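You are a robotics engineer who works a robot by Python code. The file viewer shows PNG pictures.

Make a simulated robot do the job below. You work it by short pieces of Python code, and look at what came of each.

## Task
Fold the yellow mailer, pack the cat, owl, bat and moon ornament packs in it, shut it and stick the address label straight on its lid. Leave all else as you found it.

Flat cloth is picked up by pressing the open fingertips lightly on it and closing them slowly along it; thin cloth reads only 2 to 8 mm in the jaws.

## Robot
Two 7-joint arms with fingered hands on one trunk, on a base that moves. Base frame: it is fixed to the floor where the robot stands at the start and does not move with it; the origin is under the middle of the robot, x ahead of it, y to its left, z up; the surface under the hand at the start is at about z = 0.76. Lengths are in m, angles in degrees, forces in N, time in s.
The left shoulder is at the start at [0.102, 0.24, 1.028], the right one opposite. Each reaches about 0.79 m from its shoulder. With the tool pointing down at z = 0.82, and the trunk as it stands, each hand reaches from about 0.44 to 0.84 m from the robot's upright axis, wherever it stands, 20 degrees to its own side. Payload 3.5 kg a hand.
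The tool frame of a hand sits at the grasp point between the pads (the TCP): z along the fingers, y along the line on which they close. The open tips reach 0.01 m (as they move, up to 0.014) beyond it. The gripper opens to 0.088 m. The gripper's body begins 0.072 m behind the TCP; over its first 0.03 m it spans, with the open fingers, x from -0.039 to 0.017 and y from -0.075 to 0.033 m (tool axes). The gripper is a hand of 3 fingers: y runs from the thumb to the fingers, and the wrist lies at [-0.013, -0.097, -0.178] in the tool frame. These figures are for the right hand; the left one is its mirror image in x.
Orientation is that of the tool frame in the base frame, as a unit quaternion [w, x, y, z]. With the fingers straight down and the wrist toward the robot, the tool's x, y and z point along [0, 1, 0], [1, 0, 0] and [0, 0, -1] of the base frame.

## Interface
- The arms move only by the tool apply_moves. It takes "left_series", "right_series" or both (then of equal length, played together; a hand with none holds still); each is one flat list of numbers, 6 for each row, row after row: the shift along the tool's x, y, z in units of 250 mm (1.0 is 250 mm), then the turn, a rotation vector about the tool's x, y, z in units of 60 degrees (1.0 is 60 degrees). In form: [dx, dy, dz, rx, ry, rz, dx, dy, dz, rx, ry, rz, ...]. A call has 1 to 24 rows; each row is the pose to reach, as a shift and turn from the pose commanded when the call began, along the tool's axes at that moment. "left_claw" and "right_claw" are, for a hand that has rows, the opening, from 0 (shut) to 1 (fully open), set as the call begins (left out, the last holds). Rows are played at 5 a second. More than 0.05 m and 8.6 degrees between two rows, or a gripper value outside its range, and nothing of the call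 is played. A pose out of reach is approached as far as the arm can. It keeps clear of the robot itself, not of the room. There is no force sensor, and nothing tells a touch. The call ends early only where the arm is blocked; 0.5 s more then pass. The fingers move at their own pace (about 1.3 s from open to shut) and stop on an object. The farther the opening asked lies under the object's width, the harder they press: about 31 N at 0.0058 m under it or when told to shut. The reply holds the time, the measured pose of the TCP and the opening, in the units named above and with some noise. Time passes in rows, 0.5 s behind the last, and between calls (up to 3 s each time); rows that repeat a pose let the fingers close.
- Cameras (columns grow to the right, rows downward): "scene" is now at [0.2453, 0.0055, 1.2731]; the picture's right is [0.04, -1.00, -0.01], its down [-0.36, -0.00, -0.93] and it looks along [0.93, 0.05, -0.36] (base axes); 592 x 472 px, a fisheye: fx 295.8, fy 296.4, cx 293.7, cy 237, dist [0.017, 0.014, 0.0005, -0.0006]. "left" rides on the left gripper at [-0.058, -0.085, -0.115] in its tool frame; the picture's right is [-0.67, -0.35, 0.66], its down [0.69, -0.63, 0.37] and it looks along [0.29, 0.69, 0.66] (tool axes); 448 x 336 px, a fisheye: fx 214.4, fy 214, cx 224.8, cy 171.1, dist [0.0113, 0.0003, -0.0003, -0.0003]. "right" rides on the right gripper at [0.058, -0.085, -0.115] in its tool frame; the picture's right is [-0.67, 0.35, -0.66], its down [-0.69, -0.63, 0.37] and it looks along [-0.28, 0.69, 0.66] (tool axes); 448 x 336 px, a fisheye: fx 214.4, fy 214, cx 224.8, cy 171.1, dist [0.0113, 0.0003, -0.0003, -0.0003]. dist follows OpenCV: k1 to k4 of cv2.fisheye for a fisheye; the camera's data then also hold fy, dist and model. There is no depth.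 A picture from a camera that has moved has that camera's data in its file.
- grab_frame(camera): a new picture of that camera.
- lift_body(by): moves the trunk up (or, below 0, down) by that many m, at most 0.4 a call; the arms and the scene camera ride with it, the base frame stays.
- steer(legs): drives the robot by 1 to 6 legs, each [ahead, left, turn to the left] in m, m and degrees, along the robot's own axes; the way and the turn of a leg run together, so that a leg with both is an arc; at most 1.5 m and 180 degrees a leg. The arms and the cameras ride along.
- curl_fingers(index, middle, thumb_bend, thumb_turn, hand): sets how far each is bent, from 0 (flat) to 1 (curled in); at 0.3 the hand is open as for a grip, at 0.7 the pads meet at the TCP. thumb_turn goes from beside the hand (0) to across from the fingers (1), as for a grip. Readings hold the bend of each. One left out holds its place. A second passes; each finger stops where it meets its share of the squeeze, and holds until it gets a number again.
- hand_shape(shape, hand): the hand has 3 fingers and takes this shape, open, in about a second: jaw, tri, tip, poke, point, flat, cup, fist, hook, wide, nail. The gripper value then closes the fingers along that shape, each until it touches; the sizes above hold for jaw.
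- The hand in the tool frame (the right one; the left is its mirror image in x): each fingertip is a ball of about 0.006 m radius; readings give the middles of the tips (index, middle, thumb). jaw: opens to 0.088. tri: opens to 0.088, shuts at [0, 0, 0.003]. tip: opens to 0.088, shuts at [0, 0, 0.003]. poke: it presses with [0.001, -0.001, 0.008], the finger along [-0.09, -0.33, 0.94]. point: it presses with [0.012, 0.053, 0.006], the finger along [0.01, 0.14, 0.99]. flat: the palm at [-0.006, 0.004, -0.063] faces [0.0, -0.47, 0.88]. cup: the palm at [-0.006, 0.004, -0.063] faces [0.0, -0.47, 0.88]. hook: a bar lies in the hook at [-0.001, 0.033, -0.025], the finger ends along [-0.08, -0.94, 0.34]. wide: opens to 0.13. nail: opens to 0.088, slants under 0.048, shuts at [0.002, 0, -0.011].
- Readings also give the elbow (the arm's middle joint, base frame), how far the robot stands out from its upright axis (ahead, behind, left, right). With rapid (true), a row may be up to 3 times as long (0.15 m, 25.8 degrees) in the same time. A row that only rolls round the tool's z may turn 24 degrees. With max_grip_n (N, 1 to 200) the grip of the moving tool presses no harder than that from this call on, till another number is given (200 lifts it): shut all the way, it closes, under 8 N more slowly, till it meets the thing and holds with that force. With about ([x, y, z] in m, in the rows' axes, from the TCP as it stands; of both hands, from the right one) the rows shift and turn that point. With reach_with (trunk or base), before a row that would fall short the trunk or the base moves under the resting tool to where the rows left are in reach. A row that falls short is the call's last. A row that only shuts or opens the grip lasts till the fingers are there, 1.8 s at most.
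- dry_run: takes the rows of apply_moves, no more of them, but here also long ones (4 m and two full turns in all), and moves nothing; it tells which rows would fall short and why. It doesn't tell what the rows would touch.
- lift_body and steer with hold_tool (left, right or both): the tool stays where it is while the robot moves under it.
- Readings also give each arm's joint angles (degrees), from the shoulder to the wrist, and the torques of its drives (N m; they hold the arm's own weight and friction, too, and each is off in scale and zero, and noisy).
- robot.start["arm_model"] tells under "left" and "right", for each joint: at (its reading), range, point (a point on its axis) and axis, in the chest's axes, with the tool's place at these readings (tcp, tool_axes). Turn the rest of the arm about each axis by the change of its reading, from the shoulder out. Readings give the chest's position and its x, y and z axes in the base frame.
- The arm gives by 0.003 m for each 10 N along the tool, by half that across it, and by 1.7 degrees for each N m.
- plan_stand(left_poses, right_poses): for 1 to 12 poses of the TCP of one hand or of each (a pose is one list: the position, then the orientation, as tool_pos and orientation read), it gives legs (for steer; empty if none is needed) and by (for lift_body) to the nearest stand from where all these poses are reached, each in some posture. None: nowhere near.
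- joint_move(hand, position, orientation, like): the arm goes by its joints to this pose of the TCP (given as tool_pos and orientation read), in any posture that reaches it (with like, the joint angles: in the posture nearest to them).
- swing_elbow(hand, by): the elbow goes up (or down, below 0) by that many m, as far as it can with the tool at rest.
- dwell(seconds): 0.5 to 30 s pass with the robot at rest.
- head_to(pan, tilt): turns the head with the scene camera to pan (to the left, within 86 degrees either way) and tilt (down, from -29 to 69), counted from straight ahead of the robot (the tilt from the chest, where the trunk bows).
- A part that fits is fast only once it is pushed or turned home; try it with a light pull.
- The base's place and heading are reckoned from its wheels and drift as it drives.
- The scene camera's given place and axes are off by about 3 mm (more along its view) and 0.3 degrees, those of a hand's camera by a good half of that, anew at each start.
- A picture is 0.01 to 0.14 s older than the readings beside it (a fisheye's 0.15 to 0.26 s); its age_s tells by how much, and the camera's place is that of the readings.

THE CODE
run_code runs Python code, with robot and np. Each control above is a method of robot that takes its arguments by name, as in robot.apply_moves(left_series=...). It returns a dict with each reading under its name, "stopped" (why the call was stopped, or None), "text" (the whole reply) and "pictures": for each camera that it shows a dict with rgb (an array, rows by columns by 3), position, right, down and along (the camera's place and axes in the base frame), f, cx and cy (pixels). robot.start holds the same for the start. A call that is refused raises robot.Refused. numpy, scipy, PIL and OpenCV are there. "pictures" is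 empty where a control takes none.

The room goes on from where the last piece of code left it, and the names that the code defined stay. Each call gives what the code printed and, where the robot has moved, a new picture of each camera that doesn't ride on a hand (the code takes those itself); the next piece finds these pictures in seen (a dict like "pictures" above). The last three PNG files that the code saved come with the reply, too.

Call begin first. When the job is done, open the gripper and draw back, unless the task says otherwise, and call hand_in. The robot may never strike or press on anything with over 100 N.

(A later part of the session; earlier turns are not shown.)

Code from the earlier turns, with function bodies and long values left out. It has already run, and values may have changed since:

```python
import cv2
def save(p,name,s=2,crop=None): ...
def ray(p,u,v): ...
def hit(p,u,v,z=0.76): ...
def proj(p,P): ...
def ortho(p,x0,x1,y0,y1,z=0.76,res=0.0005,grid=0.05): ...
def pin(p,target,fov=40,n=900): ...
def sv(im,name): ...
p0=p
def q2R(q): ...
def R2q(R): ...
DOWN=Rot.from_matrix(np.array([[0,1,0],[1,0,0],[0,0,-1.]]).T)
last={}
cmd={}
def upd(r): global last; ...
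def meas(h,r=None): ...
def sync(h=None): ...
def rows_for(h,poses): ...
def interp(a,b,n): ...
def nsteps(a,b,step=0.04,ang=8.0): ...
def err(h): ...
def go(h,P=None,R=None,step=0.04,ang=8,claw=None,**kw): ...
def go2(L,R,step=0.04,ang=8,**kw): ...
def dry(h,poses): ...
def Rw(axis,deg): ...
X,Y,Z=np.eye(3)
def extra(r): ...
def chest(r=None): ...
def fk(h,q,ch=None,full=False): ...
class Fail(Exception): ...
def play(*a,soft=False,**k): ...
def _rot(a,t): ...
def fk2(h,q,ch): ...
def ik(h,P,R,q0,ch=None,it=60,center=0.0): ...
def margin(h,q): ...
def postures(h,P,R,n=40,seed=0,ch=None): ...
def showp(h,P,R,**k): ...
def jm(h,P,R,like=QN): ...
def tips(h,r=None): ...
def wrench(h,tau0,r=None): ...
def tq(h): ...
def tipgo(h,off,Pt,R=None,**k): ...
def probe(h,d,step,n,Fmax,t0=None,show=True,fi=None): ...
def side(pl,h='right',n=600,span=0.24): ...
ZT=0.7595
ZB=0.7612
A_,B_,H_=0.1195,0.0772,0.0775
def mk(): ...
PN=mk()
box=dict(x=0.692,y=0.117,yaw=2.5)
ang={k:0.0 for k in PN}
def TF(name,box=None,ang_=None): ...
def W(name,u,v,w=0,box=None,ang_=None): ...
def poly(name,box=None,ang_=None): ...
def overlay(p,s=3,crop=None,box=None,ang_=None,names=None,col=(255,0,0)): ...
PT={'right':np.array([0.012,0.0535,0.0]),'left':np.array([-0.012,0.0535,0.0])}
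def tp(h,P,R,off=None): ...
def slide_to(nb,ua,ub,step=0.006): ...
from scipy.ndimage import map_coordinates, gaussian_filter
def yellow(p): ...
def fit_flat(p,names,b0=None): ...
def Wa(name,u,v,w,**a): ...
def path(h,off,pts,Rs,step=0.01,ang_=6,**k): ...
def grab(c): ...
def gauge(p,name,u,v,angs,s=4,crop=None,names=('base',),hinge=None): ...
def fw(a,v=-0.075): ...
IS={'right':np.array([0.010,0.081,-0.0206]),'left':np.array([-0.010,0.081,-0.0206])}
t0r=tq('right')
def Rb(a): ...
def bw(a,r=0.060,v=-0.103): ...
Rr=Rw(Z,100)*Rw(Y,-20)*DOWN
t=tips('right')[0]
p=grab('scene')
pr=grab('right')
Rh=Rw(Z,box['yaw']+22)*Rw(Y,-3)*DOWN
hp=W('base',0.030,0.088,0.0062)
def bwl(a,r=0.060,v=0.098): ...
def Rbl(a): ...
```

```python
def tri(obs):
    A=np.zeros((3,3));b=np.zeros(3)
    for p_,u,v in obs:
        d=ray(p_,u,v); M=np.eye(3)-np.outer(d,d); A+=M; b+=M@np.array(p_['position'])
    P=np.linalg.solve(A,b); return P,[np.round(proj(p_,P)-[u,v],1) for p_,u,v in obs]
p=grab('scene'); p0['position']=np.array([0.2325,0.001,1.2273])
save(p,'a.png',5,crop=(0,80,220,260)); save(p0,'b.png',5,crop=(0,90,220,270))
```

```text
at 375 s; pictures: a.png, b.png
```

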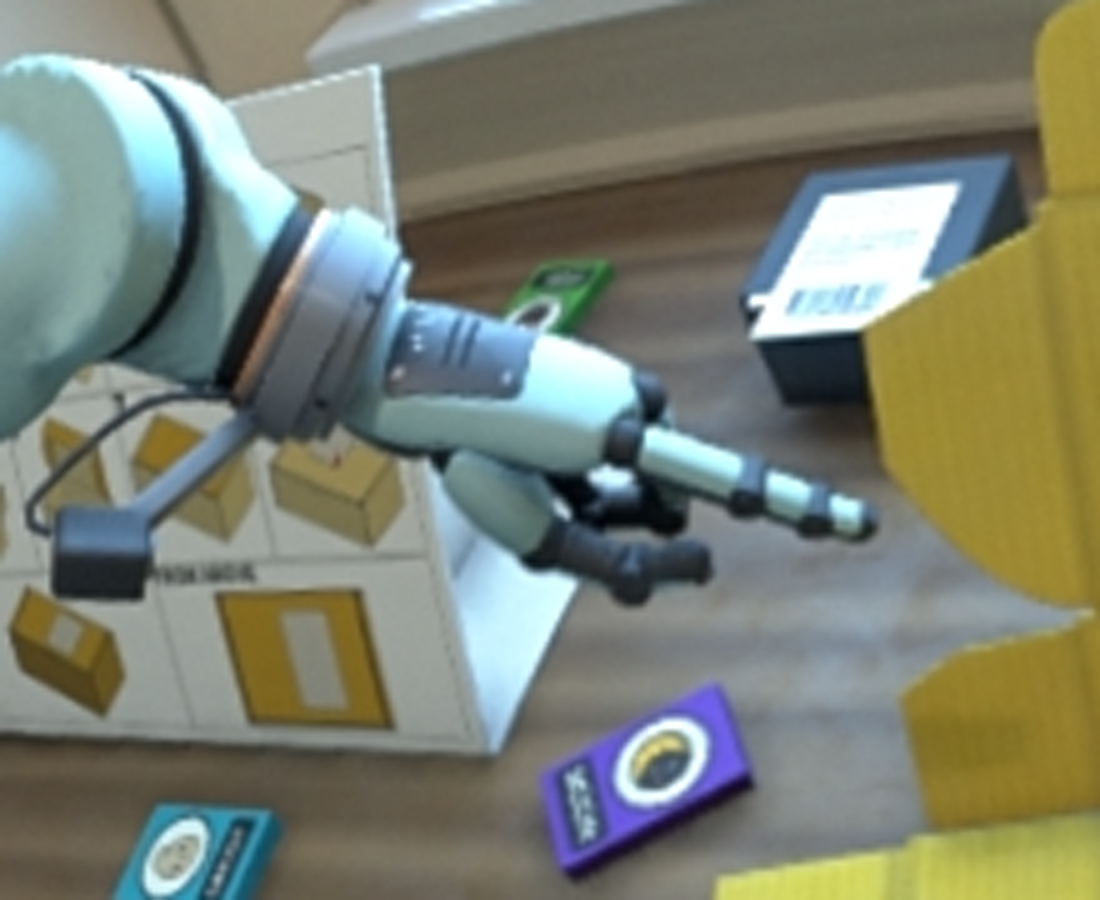

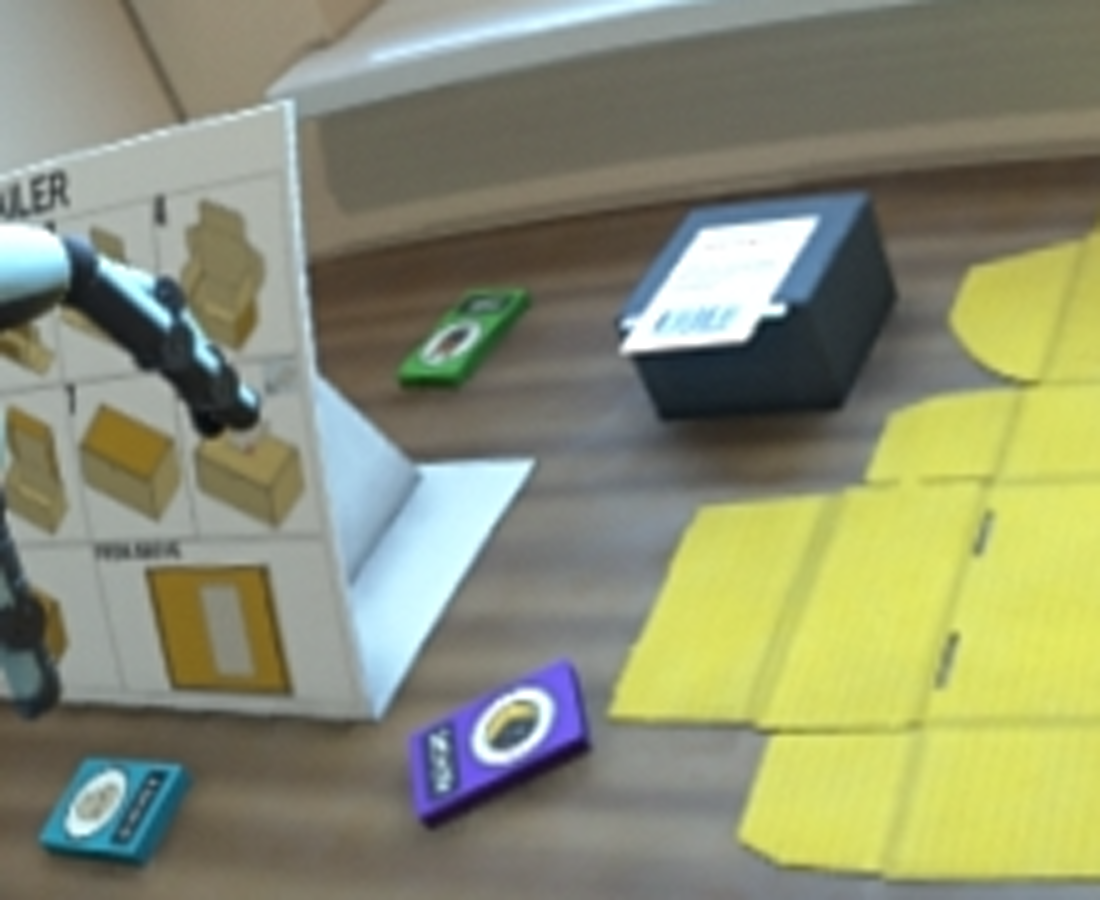

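```python
def px(u,v,s,crop): return (u+0.5)/s-0.5+crop[0],(v+0.5)/s-0.5+crop[1]
ca=(0,80);cb=(0,90)
print('card top',tri([(p,*px(379,65,5,ca)),(p0,*px(293,100,5,cb))]))
print('card bot',hit(p,*px(495,757,5,ca),ZT),hit(p0,*px(378,721,5,cb),ZT))
print('printer top far right',tri([(p,*px(1010,155,5,ca)),(p0,*px(866,192,5,cb))]))
print('label near left',tri([(p,*px(750,337,5,ca)),(p0,*px(620,353,5,cb))]))
print('sill left',tri([(p,*px(308,58,5,ca)),(p0,*px(268,95,5,cb))]))
d=ray(p,*px(379,65,5,ca)); o=p['position']; print('card top via y',o+d*(0.543-o[1])/d[1])
```

```text
card top (array([0.80516808, 0.57098899, 1.00324318]), [array([ 0., -0.]), array([0., 0.])])
card bot [0.61595789 0.54359439 0.7595    ] [0.61515062 0.53874534 0.7595    ]
printer top far right (array([0.97407313, 0.35514861, 0.81041532]), [array([-0. ,  0.1]), array([ 0. , -0.1])])
label near left (array([0.83275658, 0.461027  , 0.80752091]), [array([-0.,  0.]), array([ 0., -0.])])
sill left (array([1.13625515, 0.92471971, 0.88191988]), [array([ 0.1, -0.4]), array([-0.1,  0.4])])
card top via y [0.77380638 0.543      1.01669934]
at 375 s; pictures: none, as the robot has not moved
```

```python
def d_box(P,lo,hi):
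    q=np.maximum(np.array(lo)-P,P-np.array(hi)); return np.linalg.norm(np.maximum(q,0))+min(q.max(),0)
def d_seg(p_,a,b):
    t=np.clip((p_-a)@(b-a)/((b-a)@(b-a)),0,1); return np.linalg.norm(p_-a-t*(b-a))
def d_poly2(p_,V):
    V=np.array(V); d=min(d_seg(p_,V[i],V[(i+1)%len(V)]) for i in range(len(V)))
    return 0. if cv2.pointPolygonTest((V*1000).astype(np.float32),(float(p_[0]*1000),float(p_[1]*1000)),False)>=0 else d
def d_card(P):
    sh=0.045*(P[1]-0.54)
    return np.hypot(d_poly2(np.array([P[0]-sh,P[2]]),[(0.614,0.76),(0.775,1.018),(0.81,0.76)]),max(0.533-P[1],0))
OBS={'card':d_card,'printer':lambda P:d_box(P,(0.815,0.335,0.7),(0.97,0.465,0.83)),'table':lambda P:d_box(P,(0.482,-0.28,0.72),(1.1,0.96,ZT)),
 'table2':lambda P:d_box(P,(0.63,-1.3,0.7),(1.1,-0.285,0.77)),'cups':lambda P:d_box(P,(0.70,-0.5,0.7),(0.98,-0.31,0.815)),
 'pumpkin':lambda P:d_box(P,(0.555,-0.26,0.7),(0.66,-0.185,0.776)),'moon':lambda P:d_box(P,(0.55,0.40,0.7),(0.65,0.51,0.776)),
 'wall':lambda P:min(0.955-P[1],1.095-P[0]),'sill':lambda P:d_box(P,(1.03,-0.35,0.875),(1.2,0.95,0.915))}
def d_panel(P,n,ang_=None):
    Rm,t=TF(n,None,ang_); q=Rm.T@(P-t); return np.hypot(d_poly2(q[:2],PN[n][3]),q[2])
def spheres(h,P,R,q=None):
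    m=1 if h=='right' else -1
    L=[('cam',(0.062*m,-0.092,-0.122),0.02),('camarm',(0.035*m,-0.07,-0.13),0.01),('flange',(-0.007*m,-0.045,-0.127),0.034),('link7',(-0.012*m,-0.065,-0.15),0.042),('wrist',(-0.013*m,-0.097,-0.178),0.06),
       ('palm1',(-0.003*m,-0.035,-0.098),0.018),('palm2',(-0.003*m,-0.005,-0.085),0.018),('palm3',(-0.002*m,0.02,-0.07),0.018)]
    out=[(n,P+R.apply(c),r) for n,c,r in L]
    if q is not None:
        pts=q; 
        for t in(0.25,0.5,0.75,1): out.append(('fore%.2f'%t,pts[5]+(pts[3]-pts[5])*t,0.052))
        out.append(('upper',(pts[3]+pts[1])/2,0.055))
    return out
def check(h,poses,panels=(),angs=None,thr=0.03,arm=True):
    q=np.array(last[h+'_joint angles'])
    for i,(P,R) in enumerate(poses):
        pts=None;e=0
        if arm: q,e,pts=ik(h,P,R,q,center=0.1)
        res=[]
        for n,c,r in spheres(h,P,R,pts):
            for k,f in OBS.items(): res.append((f(c)-r,n,k))
            for k in panels: res.append((d_panel(c,k,{**ang,**angs[i]} if angs else None)-r,n,k))
        res.sort(); print(i,q.round(),'' if e<1e-3 else 'UNREACH %.3f'%e,[(round(d*1000),a,b) for d,a,b in res[:4] if d<thr])
Lp=[tp('left',bwl(40,v=0.21)+[0,0,0.08],Rw(Z,-65)*Rw(Y,-12)*DOWN,IS['left']),tp('left',bwl(40,v=0.21),Rw(Z,-65)*Rw(Y,-12)*DOWN,IS['left']),tp('left',bwl(40,v=0.15),Rw(Z,-78)*Rw(Y,-12)*DOWN,IS['left'])]+[tp('left',bwl(a),Rbl(a),IS['left']) for a in (40,70,90,110,125)]
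check('left',Lp,list(PN),[{}]*4+[dict(back=a) for a in(70,90,110,125)])
check('right',[tp('right',hp,Rh)]*3,list(PN),[dict(back=a) for a in(90,110,124)])
```

```text
0 [ 53.  87. -43.  97. 146. -57. -45.]  []
1 [ 39.  74. -31.  92. 134. -60. -46.]  []
2 [ 48.  59. -27.  83. 130. -80. -42.]  [(25, 'palm3', 'beL')]
3 [ 56.  47. -25.  73. 129. -94. -42.]  [(1, 'palm3', 'dfL'), (11, 'palm3', 'beL'), (14, 'palm2', 'dfL'), (27, 'flange', 'dfL')]
4 [ 54.  49. -23.  83. 127. -96. -33.]  [(-3, 'palm3', 'dfL'), (10, 'palm2', 'dfL'), (16, 'palm3', 'beL'), (24, 'flange', 'dfL')]
5 [ 55.  54. -26.  92. 125. -97. -24.]  [(10, 'palm3', 'dfL'), (18, 'palm2', 'dfL'), (26, 'palm3', 'beL'), (28, 'flange', 'dfL')]
6 [ 59.  59. -32.  99. 123. -97. -15.]  [(26, 'palm3', 'dfL')]
7 [ 61.  61. -37. 104. 121. -96. -11.]  []
0 [  63.   22.  -58.  118.   56. -109.   90.]  [(15, 'palm1', 'front'), (19, 'flange', 'front'), (30, 'fore0.50', 'front')]
1 [  65.   23.  -60.  118.   57. -108.   91.]  [(15, 'palm1', 'front'), (19, 'flange', 'front'), (28, 'palm3', 'lid')]
2 [  66.   24.  -61.  118.   57. -107.   93.]  [(-4, 'wrist', 'tuck'), (0, 'wrist', 'lid'), (3, 'link7', 'lid'), (4, 'palm3', 'lid')]
at 375 s; pictures: none, as the robot has not moved
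```

```python
best=[]
for u in(0.015,0.02,0.025,0.03):
  for yw in(0,10,20):
    for pt in(0,-3,-6,-9):
        R=Rw(Z,box['yaw']+yw)*Rw(Y,pt)*DOWN; P=tp('right',W('base',u,0.088,0.0062),R)[0]
        best.append((round(1000*min(d_panel(c,k,{**ang,'back':124})-r for n,c,r in spheres('right',P,R) for k in('front','lid','tuck','back'))),u,yw,pt))
best.sort(reverse=True); print(best[:6])
_,u,yw,pt=best[0]
Rh=Rw(Z,box['yaw']+yw)*Rw(Y,pt)*DOWN; hp=W('base',u,0.088,0.0062)
path('right',PT['right'],[[0.55,-0.06,0.93],hp+[0,0,0.14]],[Rw(Z,40)*DOWN,Rh],step=0.04,ang_=8)
print(last['right_joint angles'],last['right_elbow'])
path('right',PT['right'],[hp+[0,0,0.008]],Rh,step=0.025)
t0r=tq('right'); probe('right',-Z,0.002,10,13,t0r,fi=0); print(last['right_joint angles'],last['right_elbow'])
```

```text
[(9, 0.02, 0, 0), (9, 0.015, 0, 0), (8, 0.015, 10, 0), (7, 0.03, 20, -6), (7, 0.03, 10, -3), (7, 0.03, 0, -3)]
right at [0.4823 0.1881 0.9069] err mm [-1.2  2.5 -0.5] ang [ 0.2 -0.1 -0. ] gap 0.0
[113.7, 27.4, -73.5, 118.5, 103.6, -120.0, 146.1] [0.4787, -0.1105, 1.1007]
right at [0.4815 0.19   0.7751] err mm [-2.   4.4 -0.3] ang [ 0.2 -0.1 -0.2] gap 0.0
cmd [0.4835 0.1856 0.7734] meas [0.482  0.1905 0.772 ] F [ 0.6  3.  -2.4] [0.5286 0.2093 0.7697]
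cmd [0.4835 0.1856 0.7714] meas [0.4816 0.1905 0.7718] F [ 0.5  1.2 -1.6] [0.5282 0.2093 0.7695]
cmd [0.4835 0.1856 0.7694] meas [0.482  0.1897 0.7688] F [ 0.4  2.1 -0.3] [0.5295 0.2086 0.7666]
cmd [0.4835 0.1856 0.7674] meas [0.483  0.1899 0.7673] F [ 0.9  2.  -1.9] [0.534  0.2101 0.7684]
cmd [0.4835 0.1856 0.7654] meas [0.4829 0.1888 0.7658] F [0.7 2.5 2.1] [0.5342 0.2088 0.7664]
cmd [0.4835 0.1856 0.7634] meas [0.4821 0.1885 0.7655] F [1.2 2.  4.4] [0.5343 0.2083 0.7669]
cmd [0.4835 0.1856 0.7614] meas [0.482  0.19   0.7648] F [0.  0.4 8.4] [0.5334 0.2094 0.7665]
cmd [0.4835 0.1856 0.7594] meas [0.4819 0.1901 0.7644] F [-0.2 -0.8 13.7] [0.5333 0.2093 0.7667]
[96.0, 21.0, -86.0, 115.2, 76.6, -114.8, 146.1] [0.4752, -0.1071, 0.9888]
at 386 s; pictures: scene
```

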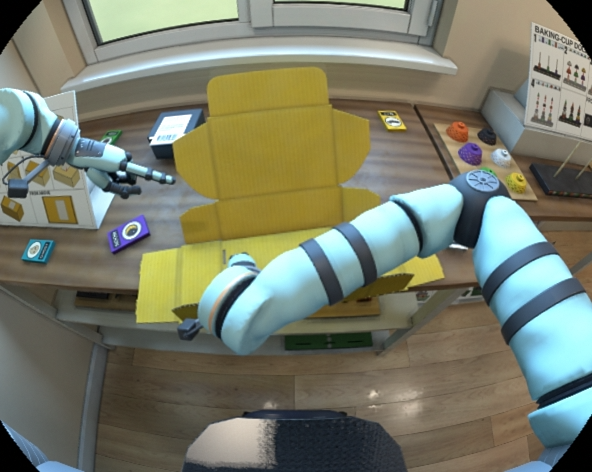

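```python
def check_now(h,panels=(),a=None,thr=0.03):
    p_,R_,pts,axs=fk2(h,last[h+'_joint angles'],chest()); P,R=meas(h); res=[]
    for n,c,r in spheres(h,P,R,pts):
        for k,f in OBS.items(): res.append((f(c)-r,n,k))
        for k in panels: res.append((d_panel(c,k,{**ang,**(a or {})})-r,n,k))
    res.sort(); print(h,last[h+'_joint angles'],[(round(d*1000),a,b) for d,a,b in res[:5] if d<thr])
check_now('right',list(PN),dict(back=124))
r=upd(robot.swing_elbow(hand='right',by=-0.04)); print(extra(r),r['right_elbow']); err('right')
check_now('right',list(PN),dict(back=124))
t0r2=tq('right')
go('left',*Lp[0]); go('left',*Lp[1],step=0.025); check_now('left',list(PN))
go('left',*Lp[2],step=0.012,ang=4); t0l=tq('left')
go('left',*Lp[3],step=0.008,ang=4); check_now('left',list(PN)); print(wrench('left',t0l).round(1))
pl=grab('left'); sv(overlay(pl,2),'a.png')
```

```text
right [96.0, 21.0, -86.0, 115.2, 76.6, -114.8, 146.1] [(-9, 'fore0.50', 'tuck'), (-7, 'fore0.75', 'tuck'), (5, 'palm1', 'front'), (9, 'fore0.25', 'tuck'), (13, 'fore0.50', 'lid')]
{} [0.4702, -0.1127, 0.9579]
right at [0.4822 0.1888 0.7639] err mm [-1.3  3.2  4.5] ang [ 0.7 -1.7 -0.2] gap 0.0
right [90.2, 20.3, -81.0, 115.3, 76.1, -121.1, 144.4] [(3, 'fore0.50', 'tuck'), (4, 'palm1', 'front'), (7, 'fore0.75', 'tuck'), (13, 'fore0.75', 'lid'), (14, 'fore0.75', 'dfR')]
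left at [0.6006 0.4142 0.8387] err mm [ 0.9 -1.1  1.9] ang [ 0.2 -0.5 -0.2] gap 0.0382
left at [0.6001 0.4138 0.7578] err mm [ 0.4 -1.5  1. ] ang [ 0.1 -0.4 -0.2] gap 0.0382
left [58.1, 85.4, -60.5, 95.1, 150.1, -45.4, -61.2] []
left at [0.627  0.3581 0.7565] err mm [ 1.2 -1.1 -0.3] ang [-0.1 -0.   0.1] gap 0.0382
left at [0.6467 0.3079 0.757 ] err mm [-0.5  0.2  0.2] ang [-0.1 -0.3  0. ] gap 0.0382
left [70.9, 62.1, -60.4, 76.2, 148.4, -70.4, -58.1] [(1, 'palm3', 'dfL'), (11, 'palm3', 'beL'), (14, 'palm2', 'dfL'), (27, 'palm2', 'beL'), (28, 'flange', 'dfL')]
[-1.4  2.2 -0.3]
at 393 s; pictures: scene, a.png
```

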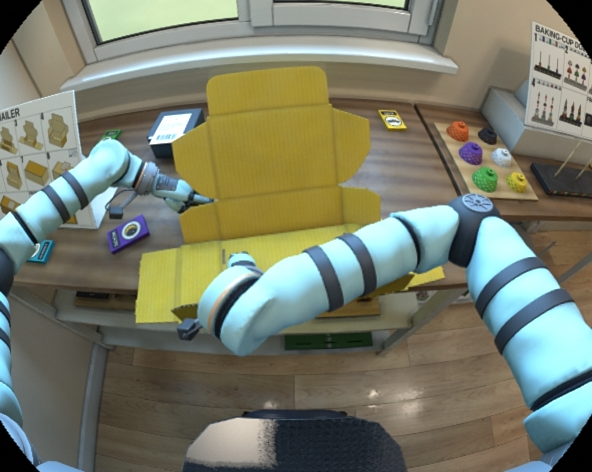

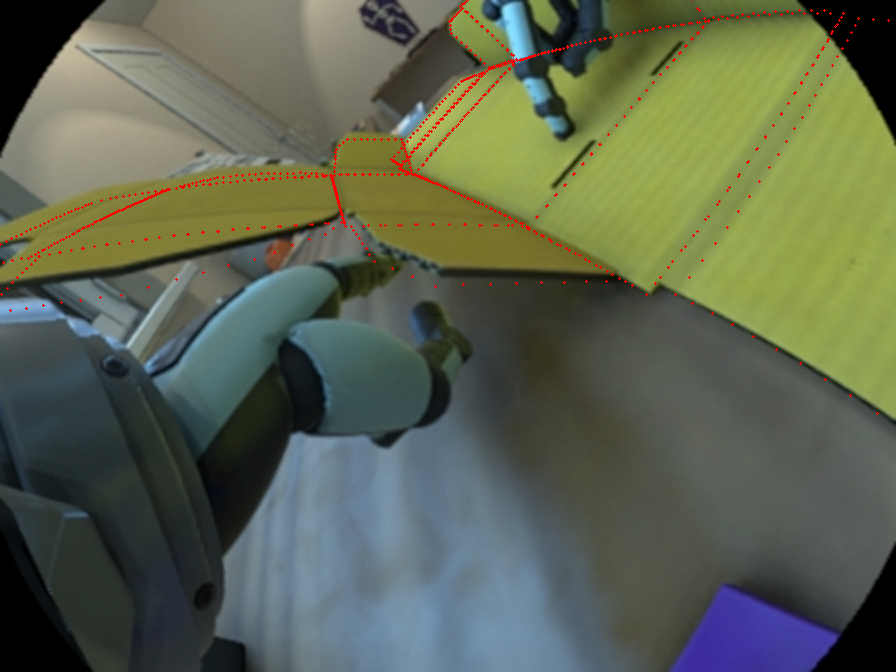

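```python
def lpush(A,step=0.006):
    path('left',IS['left'],[bwl(a) for a in A],[Rbl(a) for a in A],step=step,ang_=4,verbose=False)
    print(A[-1],'L',wrench('left',t0l).round(1),'R',wrench('right',t0r2).round(1))
lpush([48,55,62,70]); lpush([77,84,90]); lpush([95,100,105])
ang['back']=102
pl=grab('left'); sv(overlay(pl,2),'a.png')
p=grab('scene'); sv(overlay(p,3,(80,40,510,400)),'b.png')
```

```text
70 L [-3.3  5.2  1. ] R [ 3.   2.8 -1. ]
90 L [-2.9  4.9  4.1] R [ 2.2  1.8 -0.7]
105 L [-0.3  7.5  2.8] R [ 1.9  4.5 -1.2]
at 399 s; pictures: scene, a.png, b.png
```

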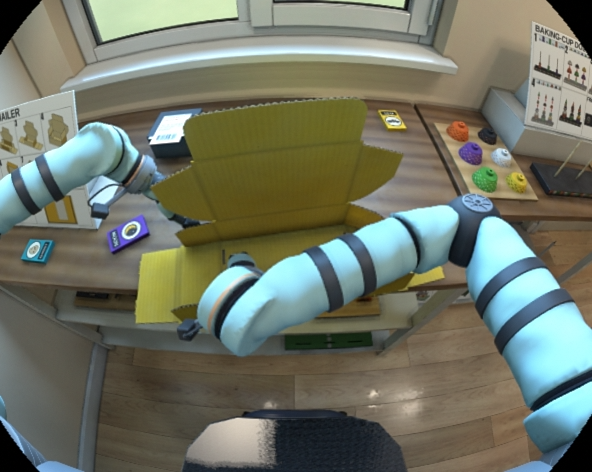

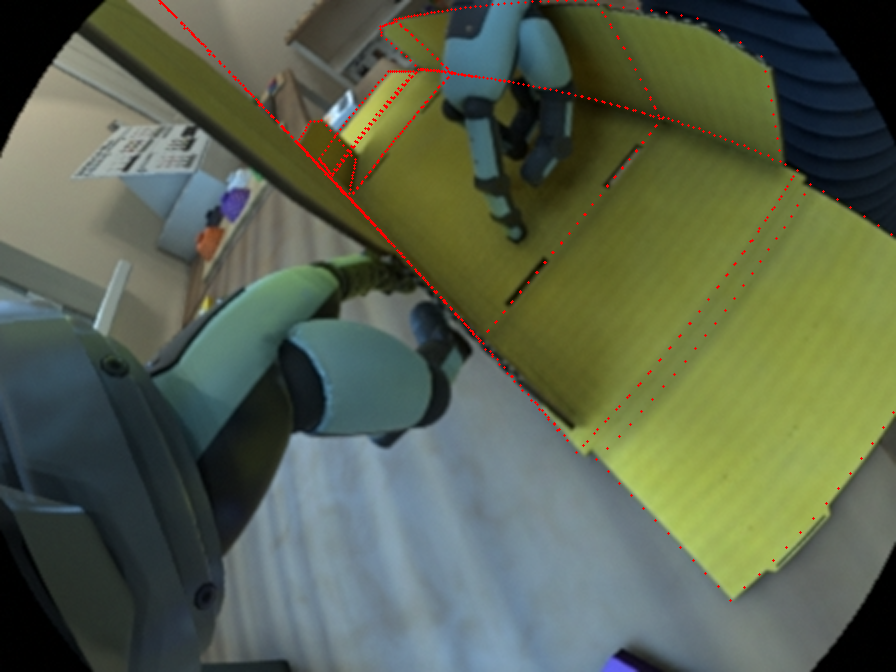

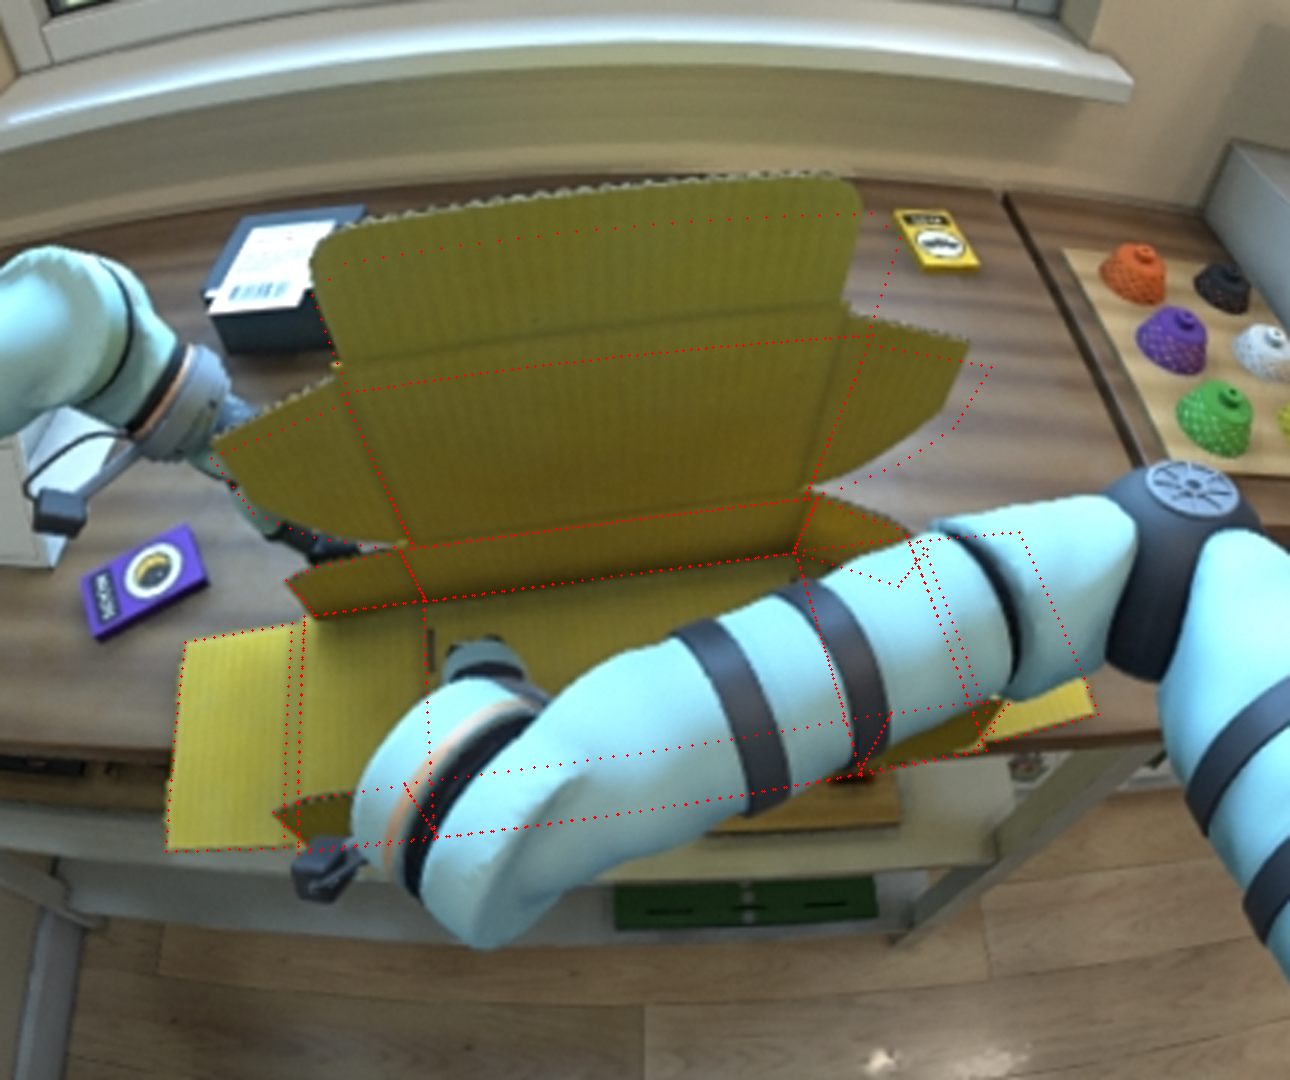

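```python
lpush([110,115,120,125])
ang['back']=119
pl=grab('left'); p=grab('scene'); a_=overlay(p,2,(80,40,510,400)); b_=overlay(pl,2)
sv(a_,'a.png')
lpush([120,110,100,90,80,72],step=0.008)
ang['back']=86
pl=grab('left'); sv(overlay(pl,2),'b.png')
p=grab('scene'); sv(overlay(p,3,(80,40,510,400)),'c.png')
```

```text
125 L [ 9.5  5.1 16. ] R [-2.6  4.1  7.4]
72 L [-1.9  2.5  0.4] R [-1.3  4.6 -2.4]
at 403 s; pictures: scene, a.png, b.png, c.png
```

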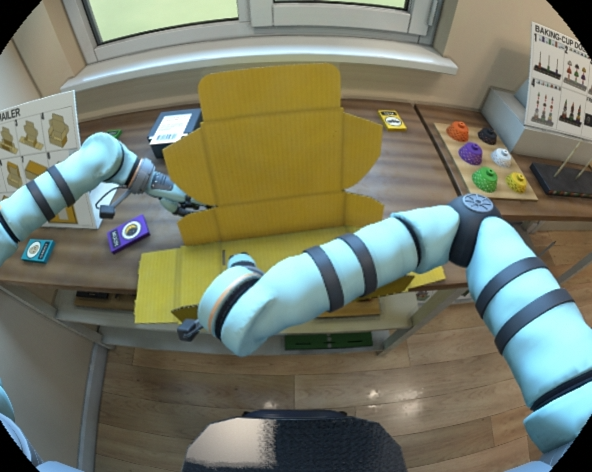

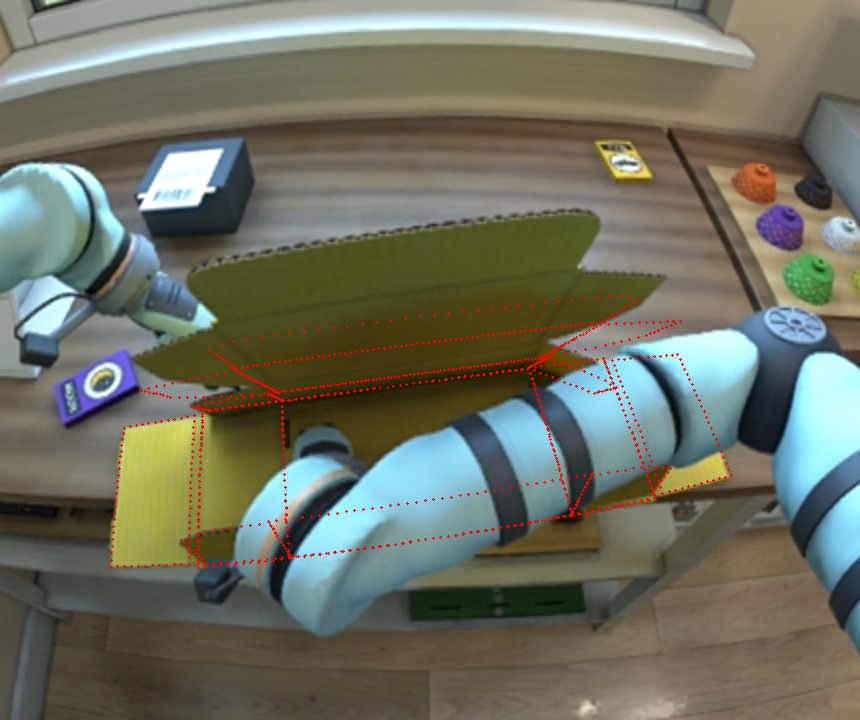

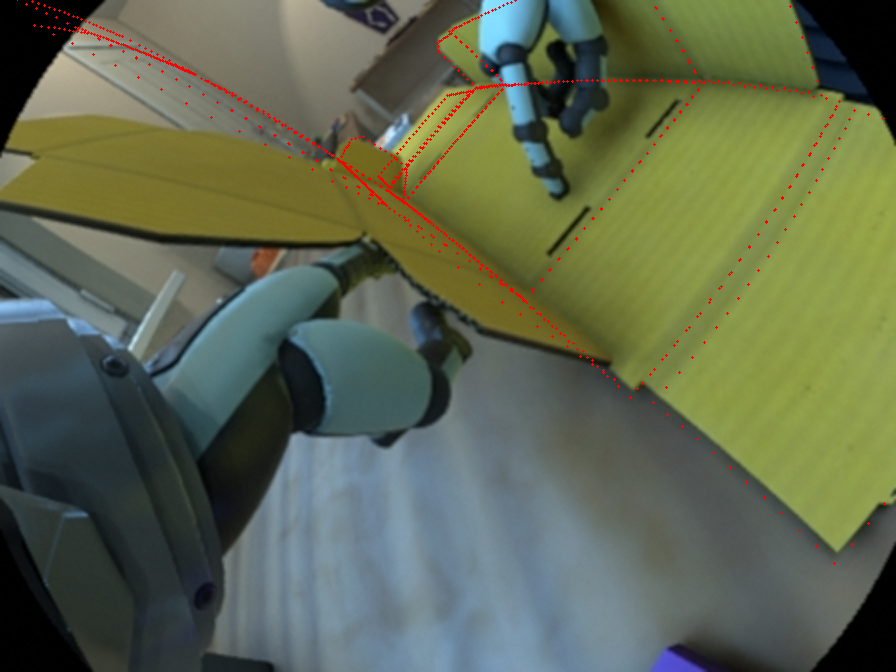

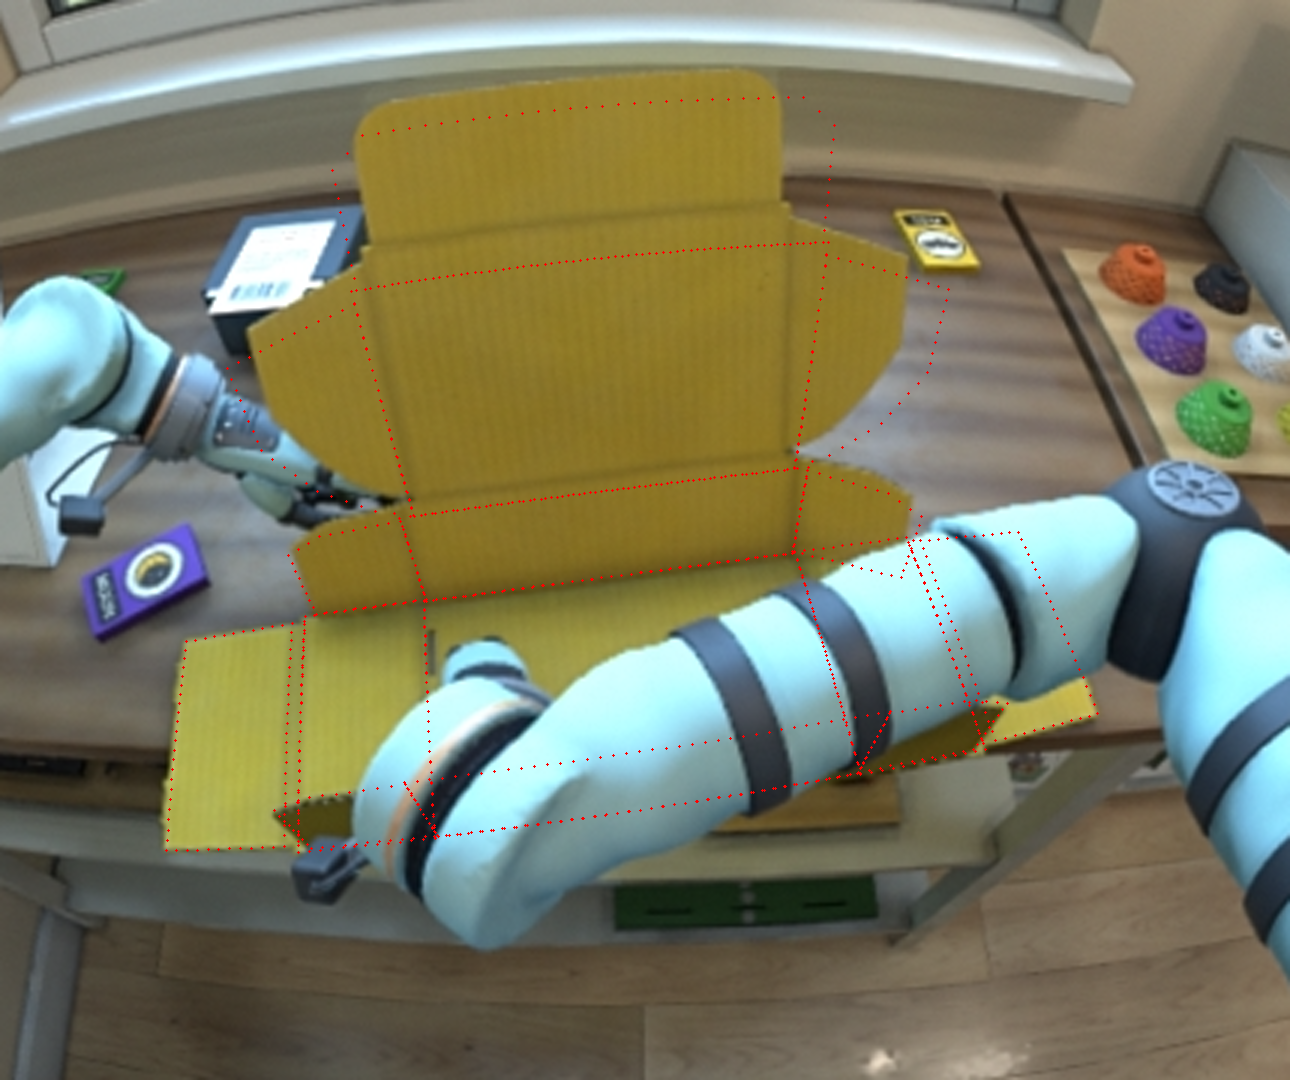

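```python
lpush([65,58])
def lidang(p):
    Ym=gaussian_filter(yellow(p),0.6); out=[]
    for a in np.arange(40,130,0.5):
        A={**ang,'back':a}; s=0
        for n,u,v,du,dv in [('tuck',0.3777,np.linspace(-.08,.08,12),1,0),('tuck',np.linspace(.31,.36,8),0.107,0,1),('tuck',np.linspace(.31,.36,8),-0.107,0,-1),('dfR',np.linspace(.225,.27,8),-0.179,0,-1),('dfL',np.linspace(.225,.27,8),0.179,0,1)]:
            u,v=np.broadcast_arrays(u,v); Rm,t=TF(n,None,A)
            for sg in(1,-1):
                Q=np.c_[u-sg*du*0.003,v-sg*dv*0.003,0*u]@Rm.T+t; uv=proj(p,Q); s+=sg*map_coordinates(Ym,[uv[:,1],uv[:,0]],order=1).sum()
        out.append((s,a))
    return max(out)
p=grab('scene'); print(lidang(p)); pl=grab('left'); ang['back']=lidang(p)[1]; sv(overlay(pl,2),'a.png')
lpush([66,74,82,90,97,103],step=0.008); p=grab('scene'); print(lidang(p))
upd(robot.dwell(seconds=30)); print(wrench('left',t0l).round(1))
lpush([95,85,75,66,58],step=0.008); p=grab('scene'); print(lidang(p))
ang['back']=lidang(p)[1]; pl=grab('left'); sv(overlay(pl,2),'b.png')
```

```text
58 L [-1.5  2.6 -0.1] R [-2.   2.7 -1.4]
(np.float64(24.700063944478924), np.float64(70.0))
103 L [-3.   5.4  3.6] R [-2.1  4.  -1.8]
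(np.float64(25.577006443707948), np.float64(95.0))
[-4.7  6.1  4.4]
58 L [-1.9  3.2 -0.4] R [-0.6  4.  -1.4]
(np.float64(24.30045192014373), np.float64(70.0))
at 439 s; pictures: scene, a.png, b.png
```

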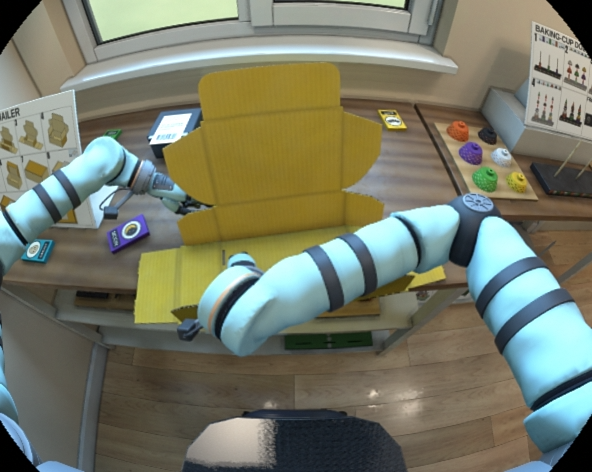

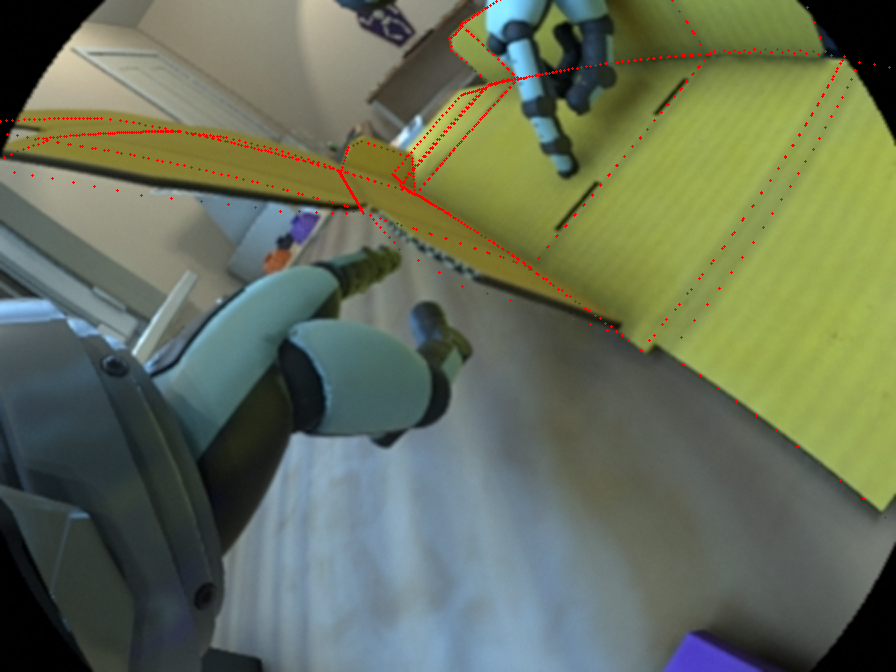

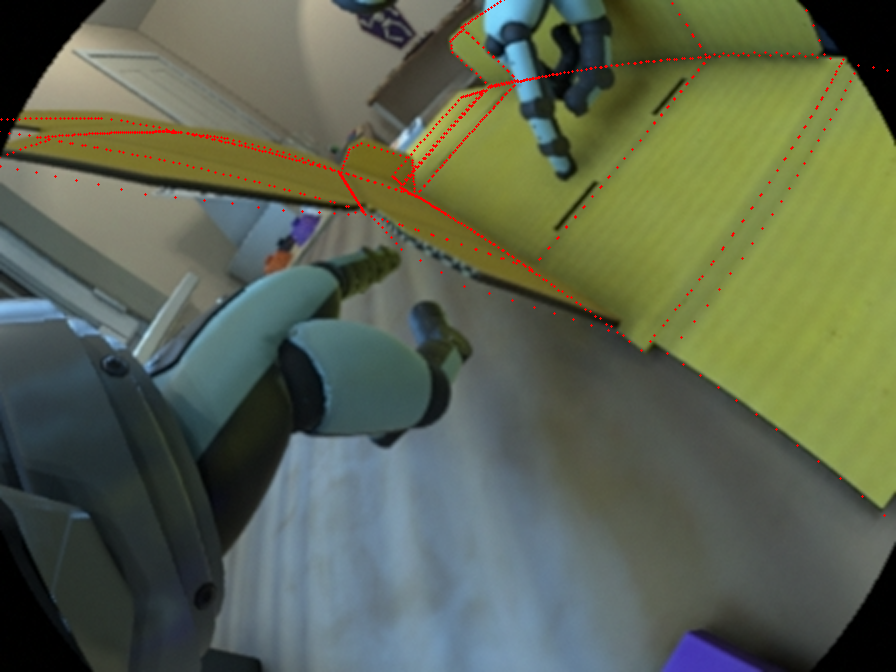

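```python
def bwl(a,r=0.062,v=0.088): return Wa('back',B_+r,v,-0.0078,back=a)
def Rbl(a): return Rw(Z,box['yaw']-np.interp(a,[55,90],[97,110]))*Rw(Y,np.interp(a,[60,90,120],[-12,2,20]))*DOWN
S=[tp('left',bwl(a),Rbl(a),IS['left']) for a in (60,75,90,110,130)]
check('left',S,list(PN),[dict(back=a) for a in(70,72,85,102,120)]); print(dry('left',S)['text'])
lpush([60,68,75,82,90,97,104]); p=grab('scene'); print(lidang(p))
for a in(111,118,124):
    lpush([a]); p=grab('scene'); print(lidang(p),last['left_fingertips'][0])
    if np.linalg.norm(wrench('left',t0l)-[-2,3,0])>13: break
ang['back']=lidang(p)[1]
pl=grab('left'); sv(overlay(pl,2),'a.png'); sv(overlay(p,3,(80,40,510,400)),'b.png')
```

```text
0 [ 64.  57. -43.  78. 139. -82. -47.]  [(10, 'palm3', 'dfL'), (17, 'palm2', 'dfL'), (21, 'palm3', 'beL'), (24, 'flange', 'dfL')]
1 [ 66.  54. -39.  79. 135. -94. -38.]  [(-1, 'palm3', 'dfL'), (3, 'palm2', 'dfL'), (8, 'flange', 'dfL'), (17, 'palm1', 'dfL')]
2 [  69.   54.  -40.   82.  134. -102.  -33.]  [(11, 'palm3', 'dfL'), (19, 'palm2', 'dfL'), (19, 'flange', 'dfL'), (24, 'palm3', 'lid')]
3 [  75.   58.  -48.   92.  129. -102.  -21.]  [(21, 'palm3', 'dfL'), (25, 'palm3', 'lid')]
4 [  79.   60.  -54.   99.  126. -101.  -15.]  []
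every row is in reach
left fingertips at the last pose, as now bent (base frame): [[0.557, 0.209, 0.814], [0.588, 0.276, 0.869], [0.561, 0.259, 0.835]]
104 L [-3.1  8.2  3.4] R [ 0.2  5.1 -2.6]
(np.float64(25.023075645021194), np.float64(95.0))
111 L [-1.4  9.2  4.3] R [-0.9  5.2 -1.1]
(np.float64(13.283433308726952), np.float64(103.5)) [-0.0093, 0.0745, -0.0128]
118 L [ 0.3 13.7  8.8] R [-1.1  4.9  1.9]
(np.float64(11.210050075032232), np.float64(112.5)) [-0.0096, 0.0857, -0.0269]
at 445 s; pictures: scene, a.png, b.png
```

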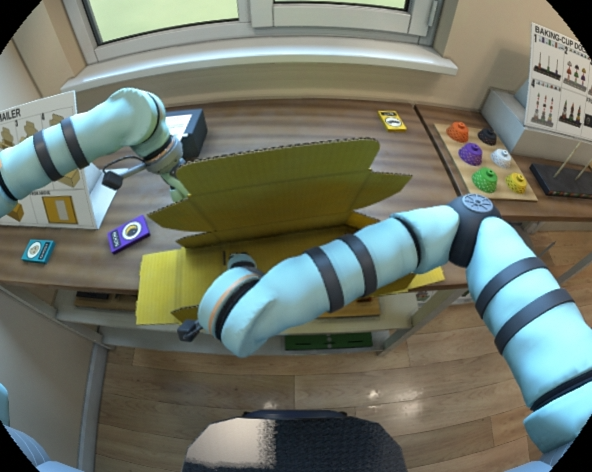

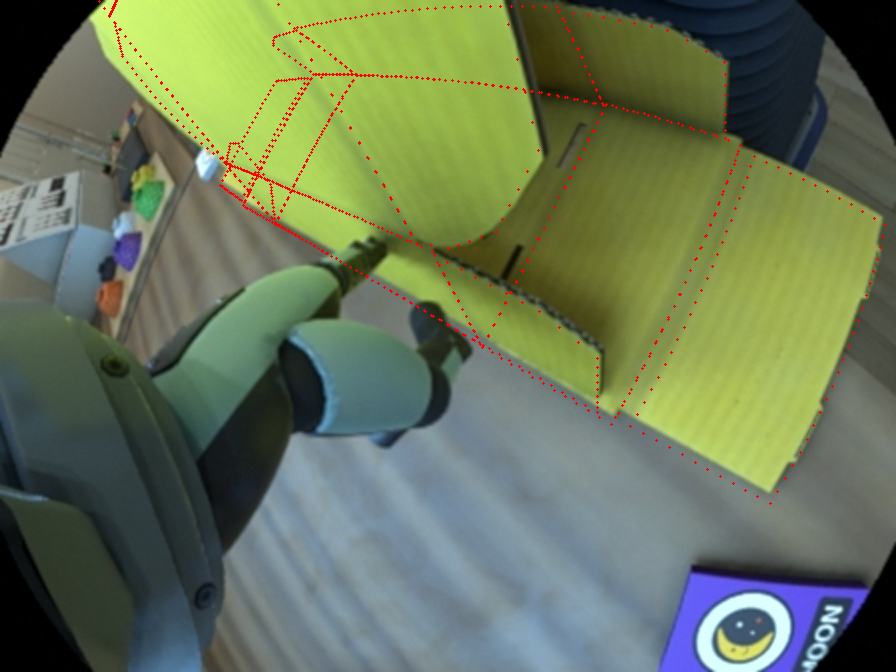

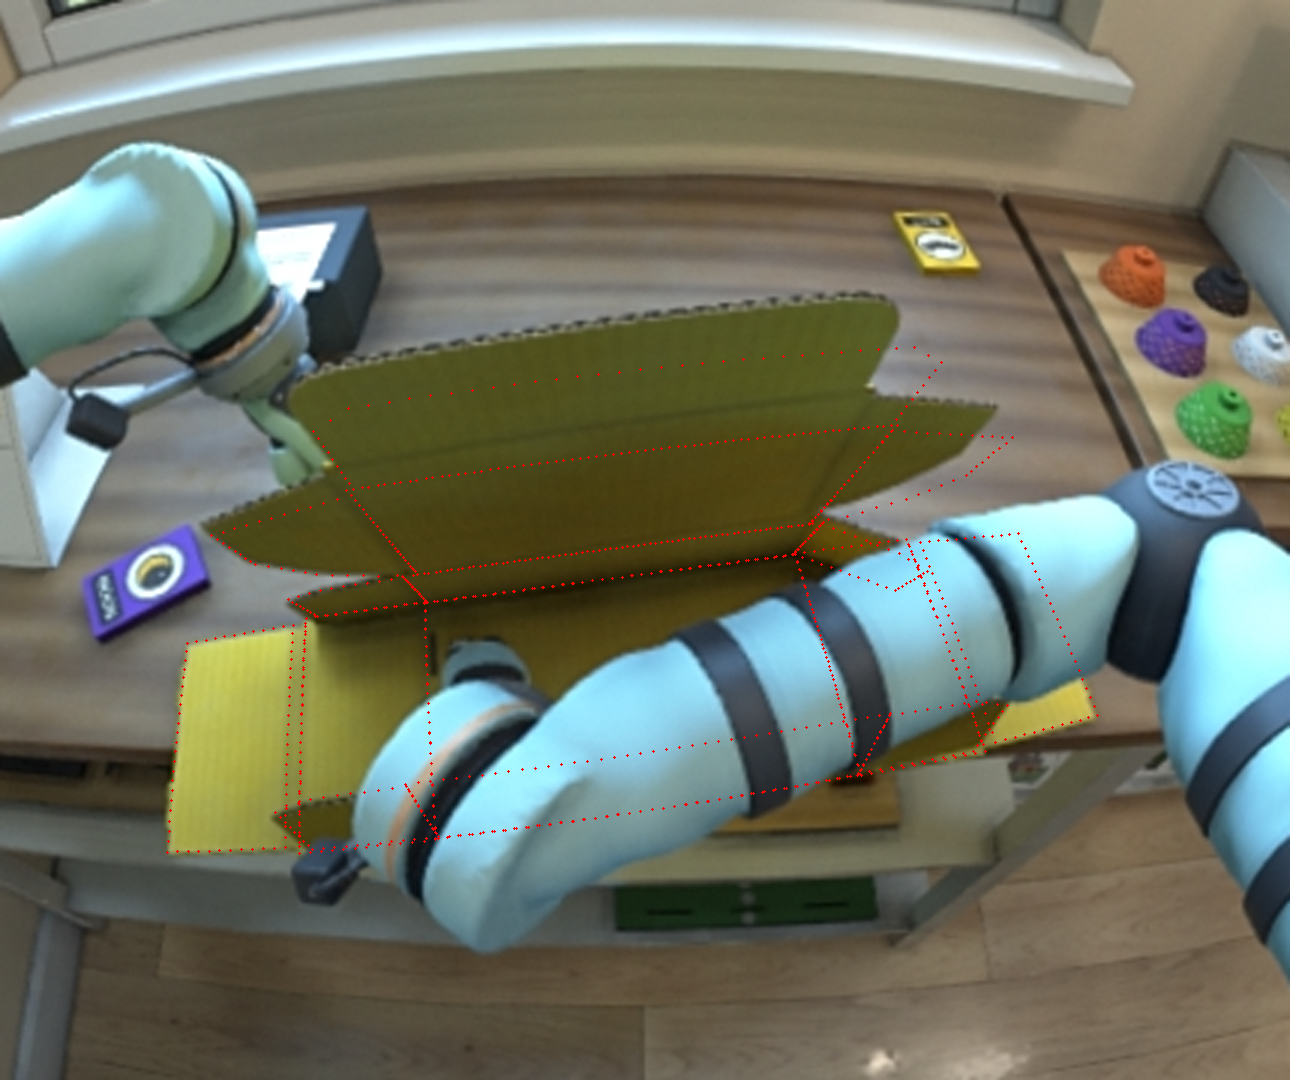

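```python
LOG=[]
def upd(r):
    global last
    last=r
    if 'left_joint angles' in r: LOG.append({k:r[k] for k in r if k.endswith('joint angles') or k.endswith('torques') or k.startswith('chest') or k.endswith('tool_pos')})
    return r
def picks(p,obs,free,x0=None):
    # obs: [(panel,u,v,pixel)], free: names of box keys / angles
    def un(x):
        b=dict(box);a=dict(ang)
        for k,v in zip(free,x): (a if k in PN else b)[k]=v
        return b,a
    x0=[ang[k] if k in PN else box.get(k,ZB if k=='z' else 0) for k in free]
    from scipy.optimize import least_squares
    def res(x):
        b,a=un(x); return np.concatenate([proj(o[4] if len(o)>4 else p,W(o[0],o[1],o[2],0,b,a))-np.array(o[3]) for o in obs])
    s=least_squares(res,x0,x_scale=[0.001 if k in 'xyz' else 1 for k in free])
    return {k:round(float(v),4) for k,v in zip(free,s.x)},np.abs(s.fun).max().round(1)
go('right',cmd['right'][0]+[0,0,0.0015],verbose=False)
ims=[]
for a in(123,128):
    lpush([a]); p=grab('scene'); print(last['left_fingertips'][0],last['left_bend'],tips('left')[0].round(4)); ims.append(p)
ang['back']=116
pl=grab('left'); sv(overlay(pl,2),'a.png'); sv(overlay(p,3,(80,40,510,400)),'b.png')
pr=grab('right'); sv(overlay(pr,2),'c.png')
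```

```text
123 L [ 0.9 14.8 10.3] R [-1.9  2.9  1.2]
[-0.0056, 0.0775, -0.0158] [0.05, 1.0, 1.0, 0.87] [0.5731 0.216  0.817 ]
128 L [-1.2  8.7  4.8] R [-2.   2.2 -2. ]
[-0.0188, 0.0858, -0.0283] [0.0, 1.0, 1.0, 0.87] [0.5517 0.2028 0.8233]
at 448 s; pictures: scene, a.png, b.png, c.png
```

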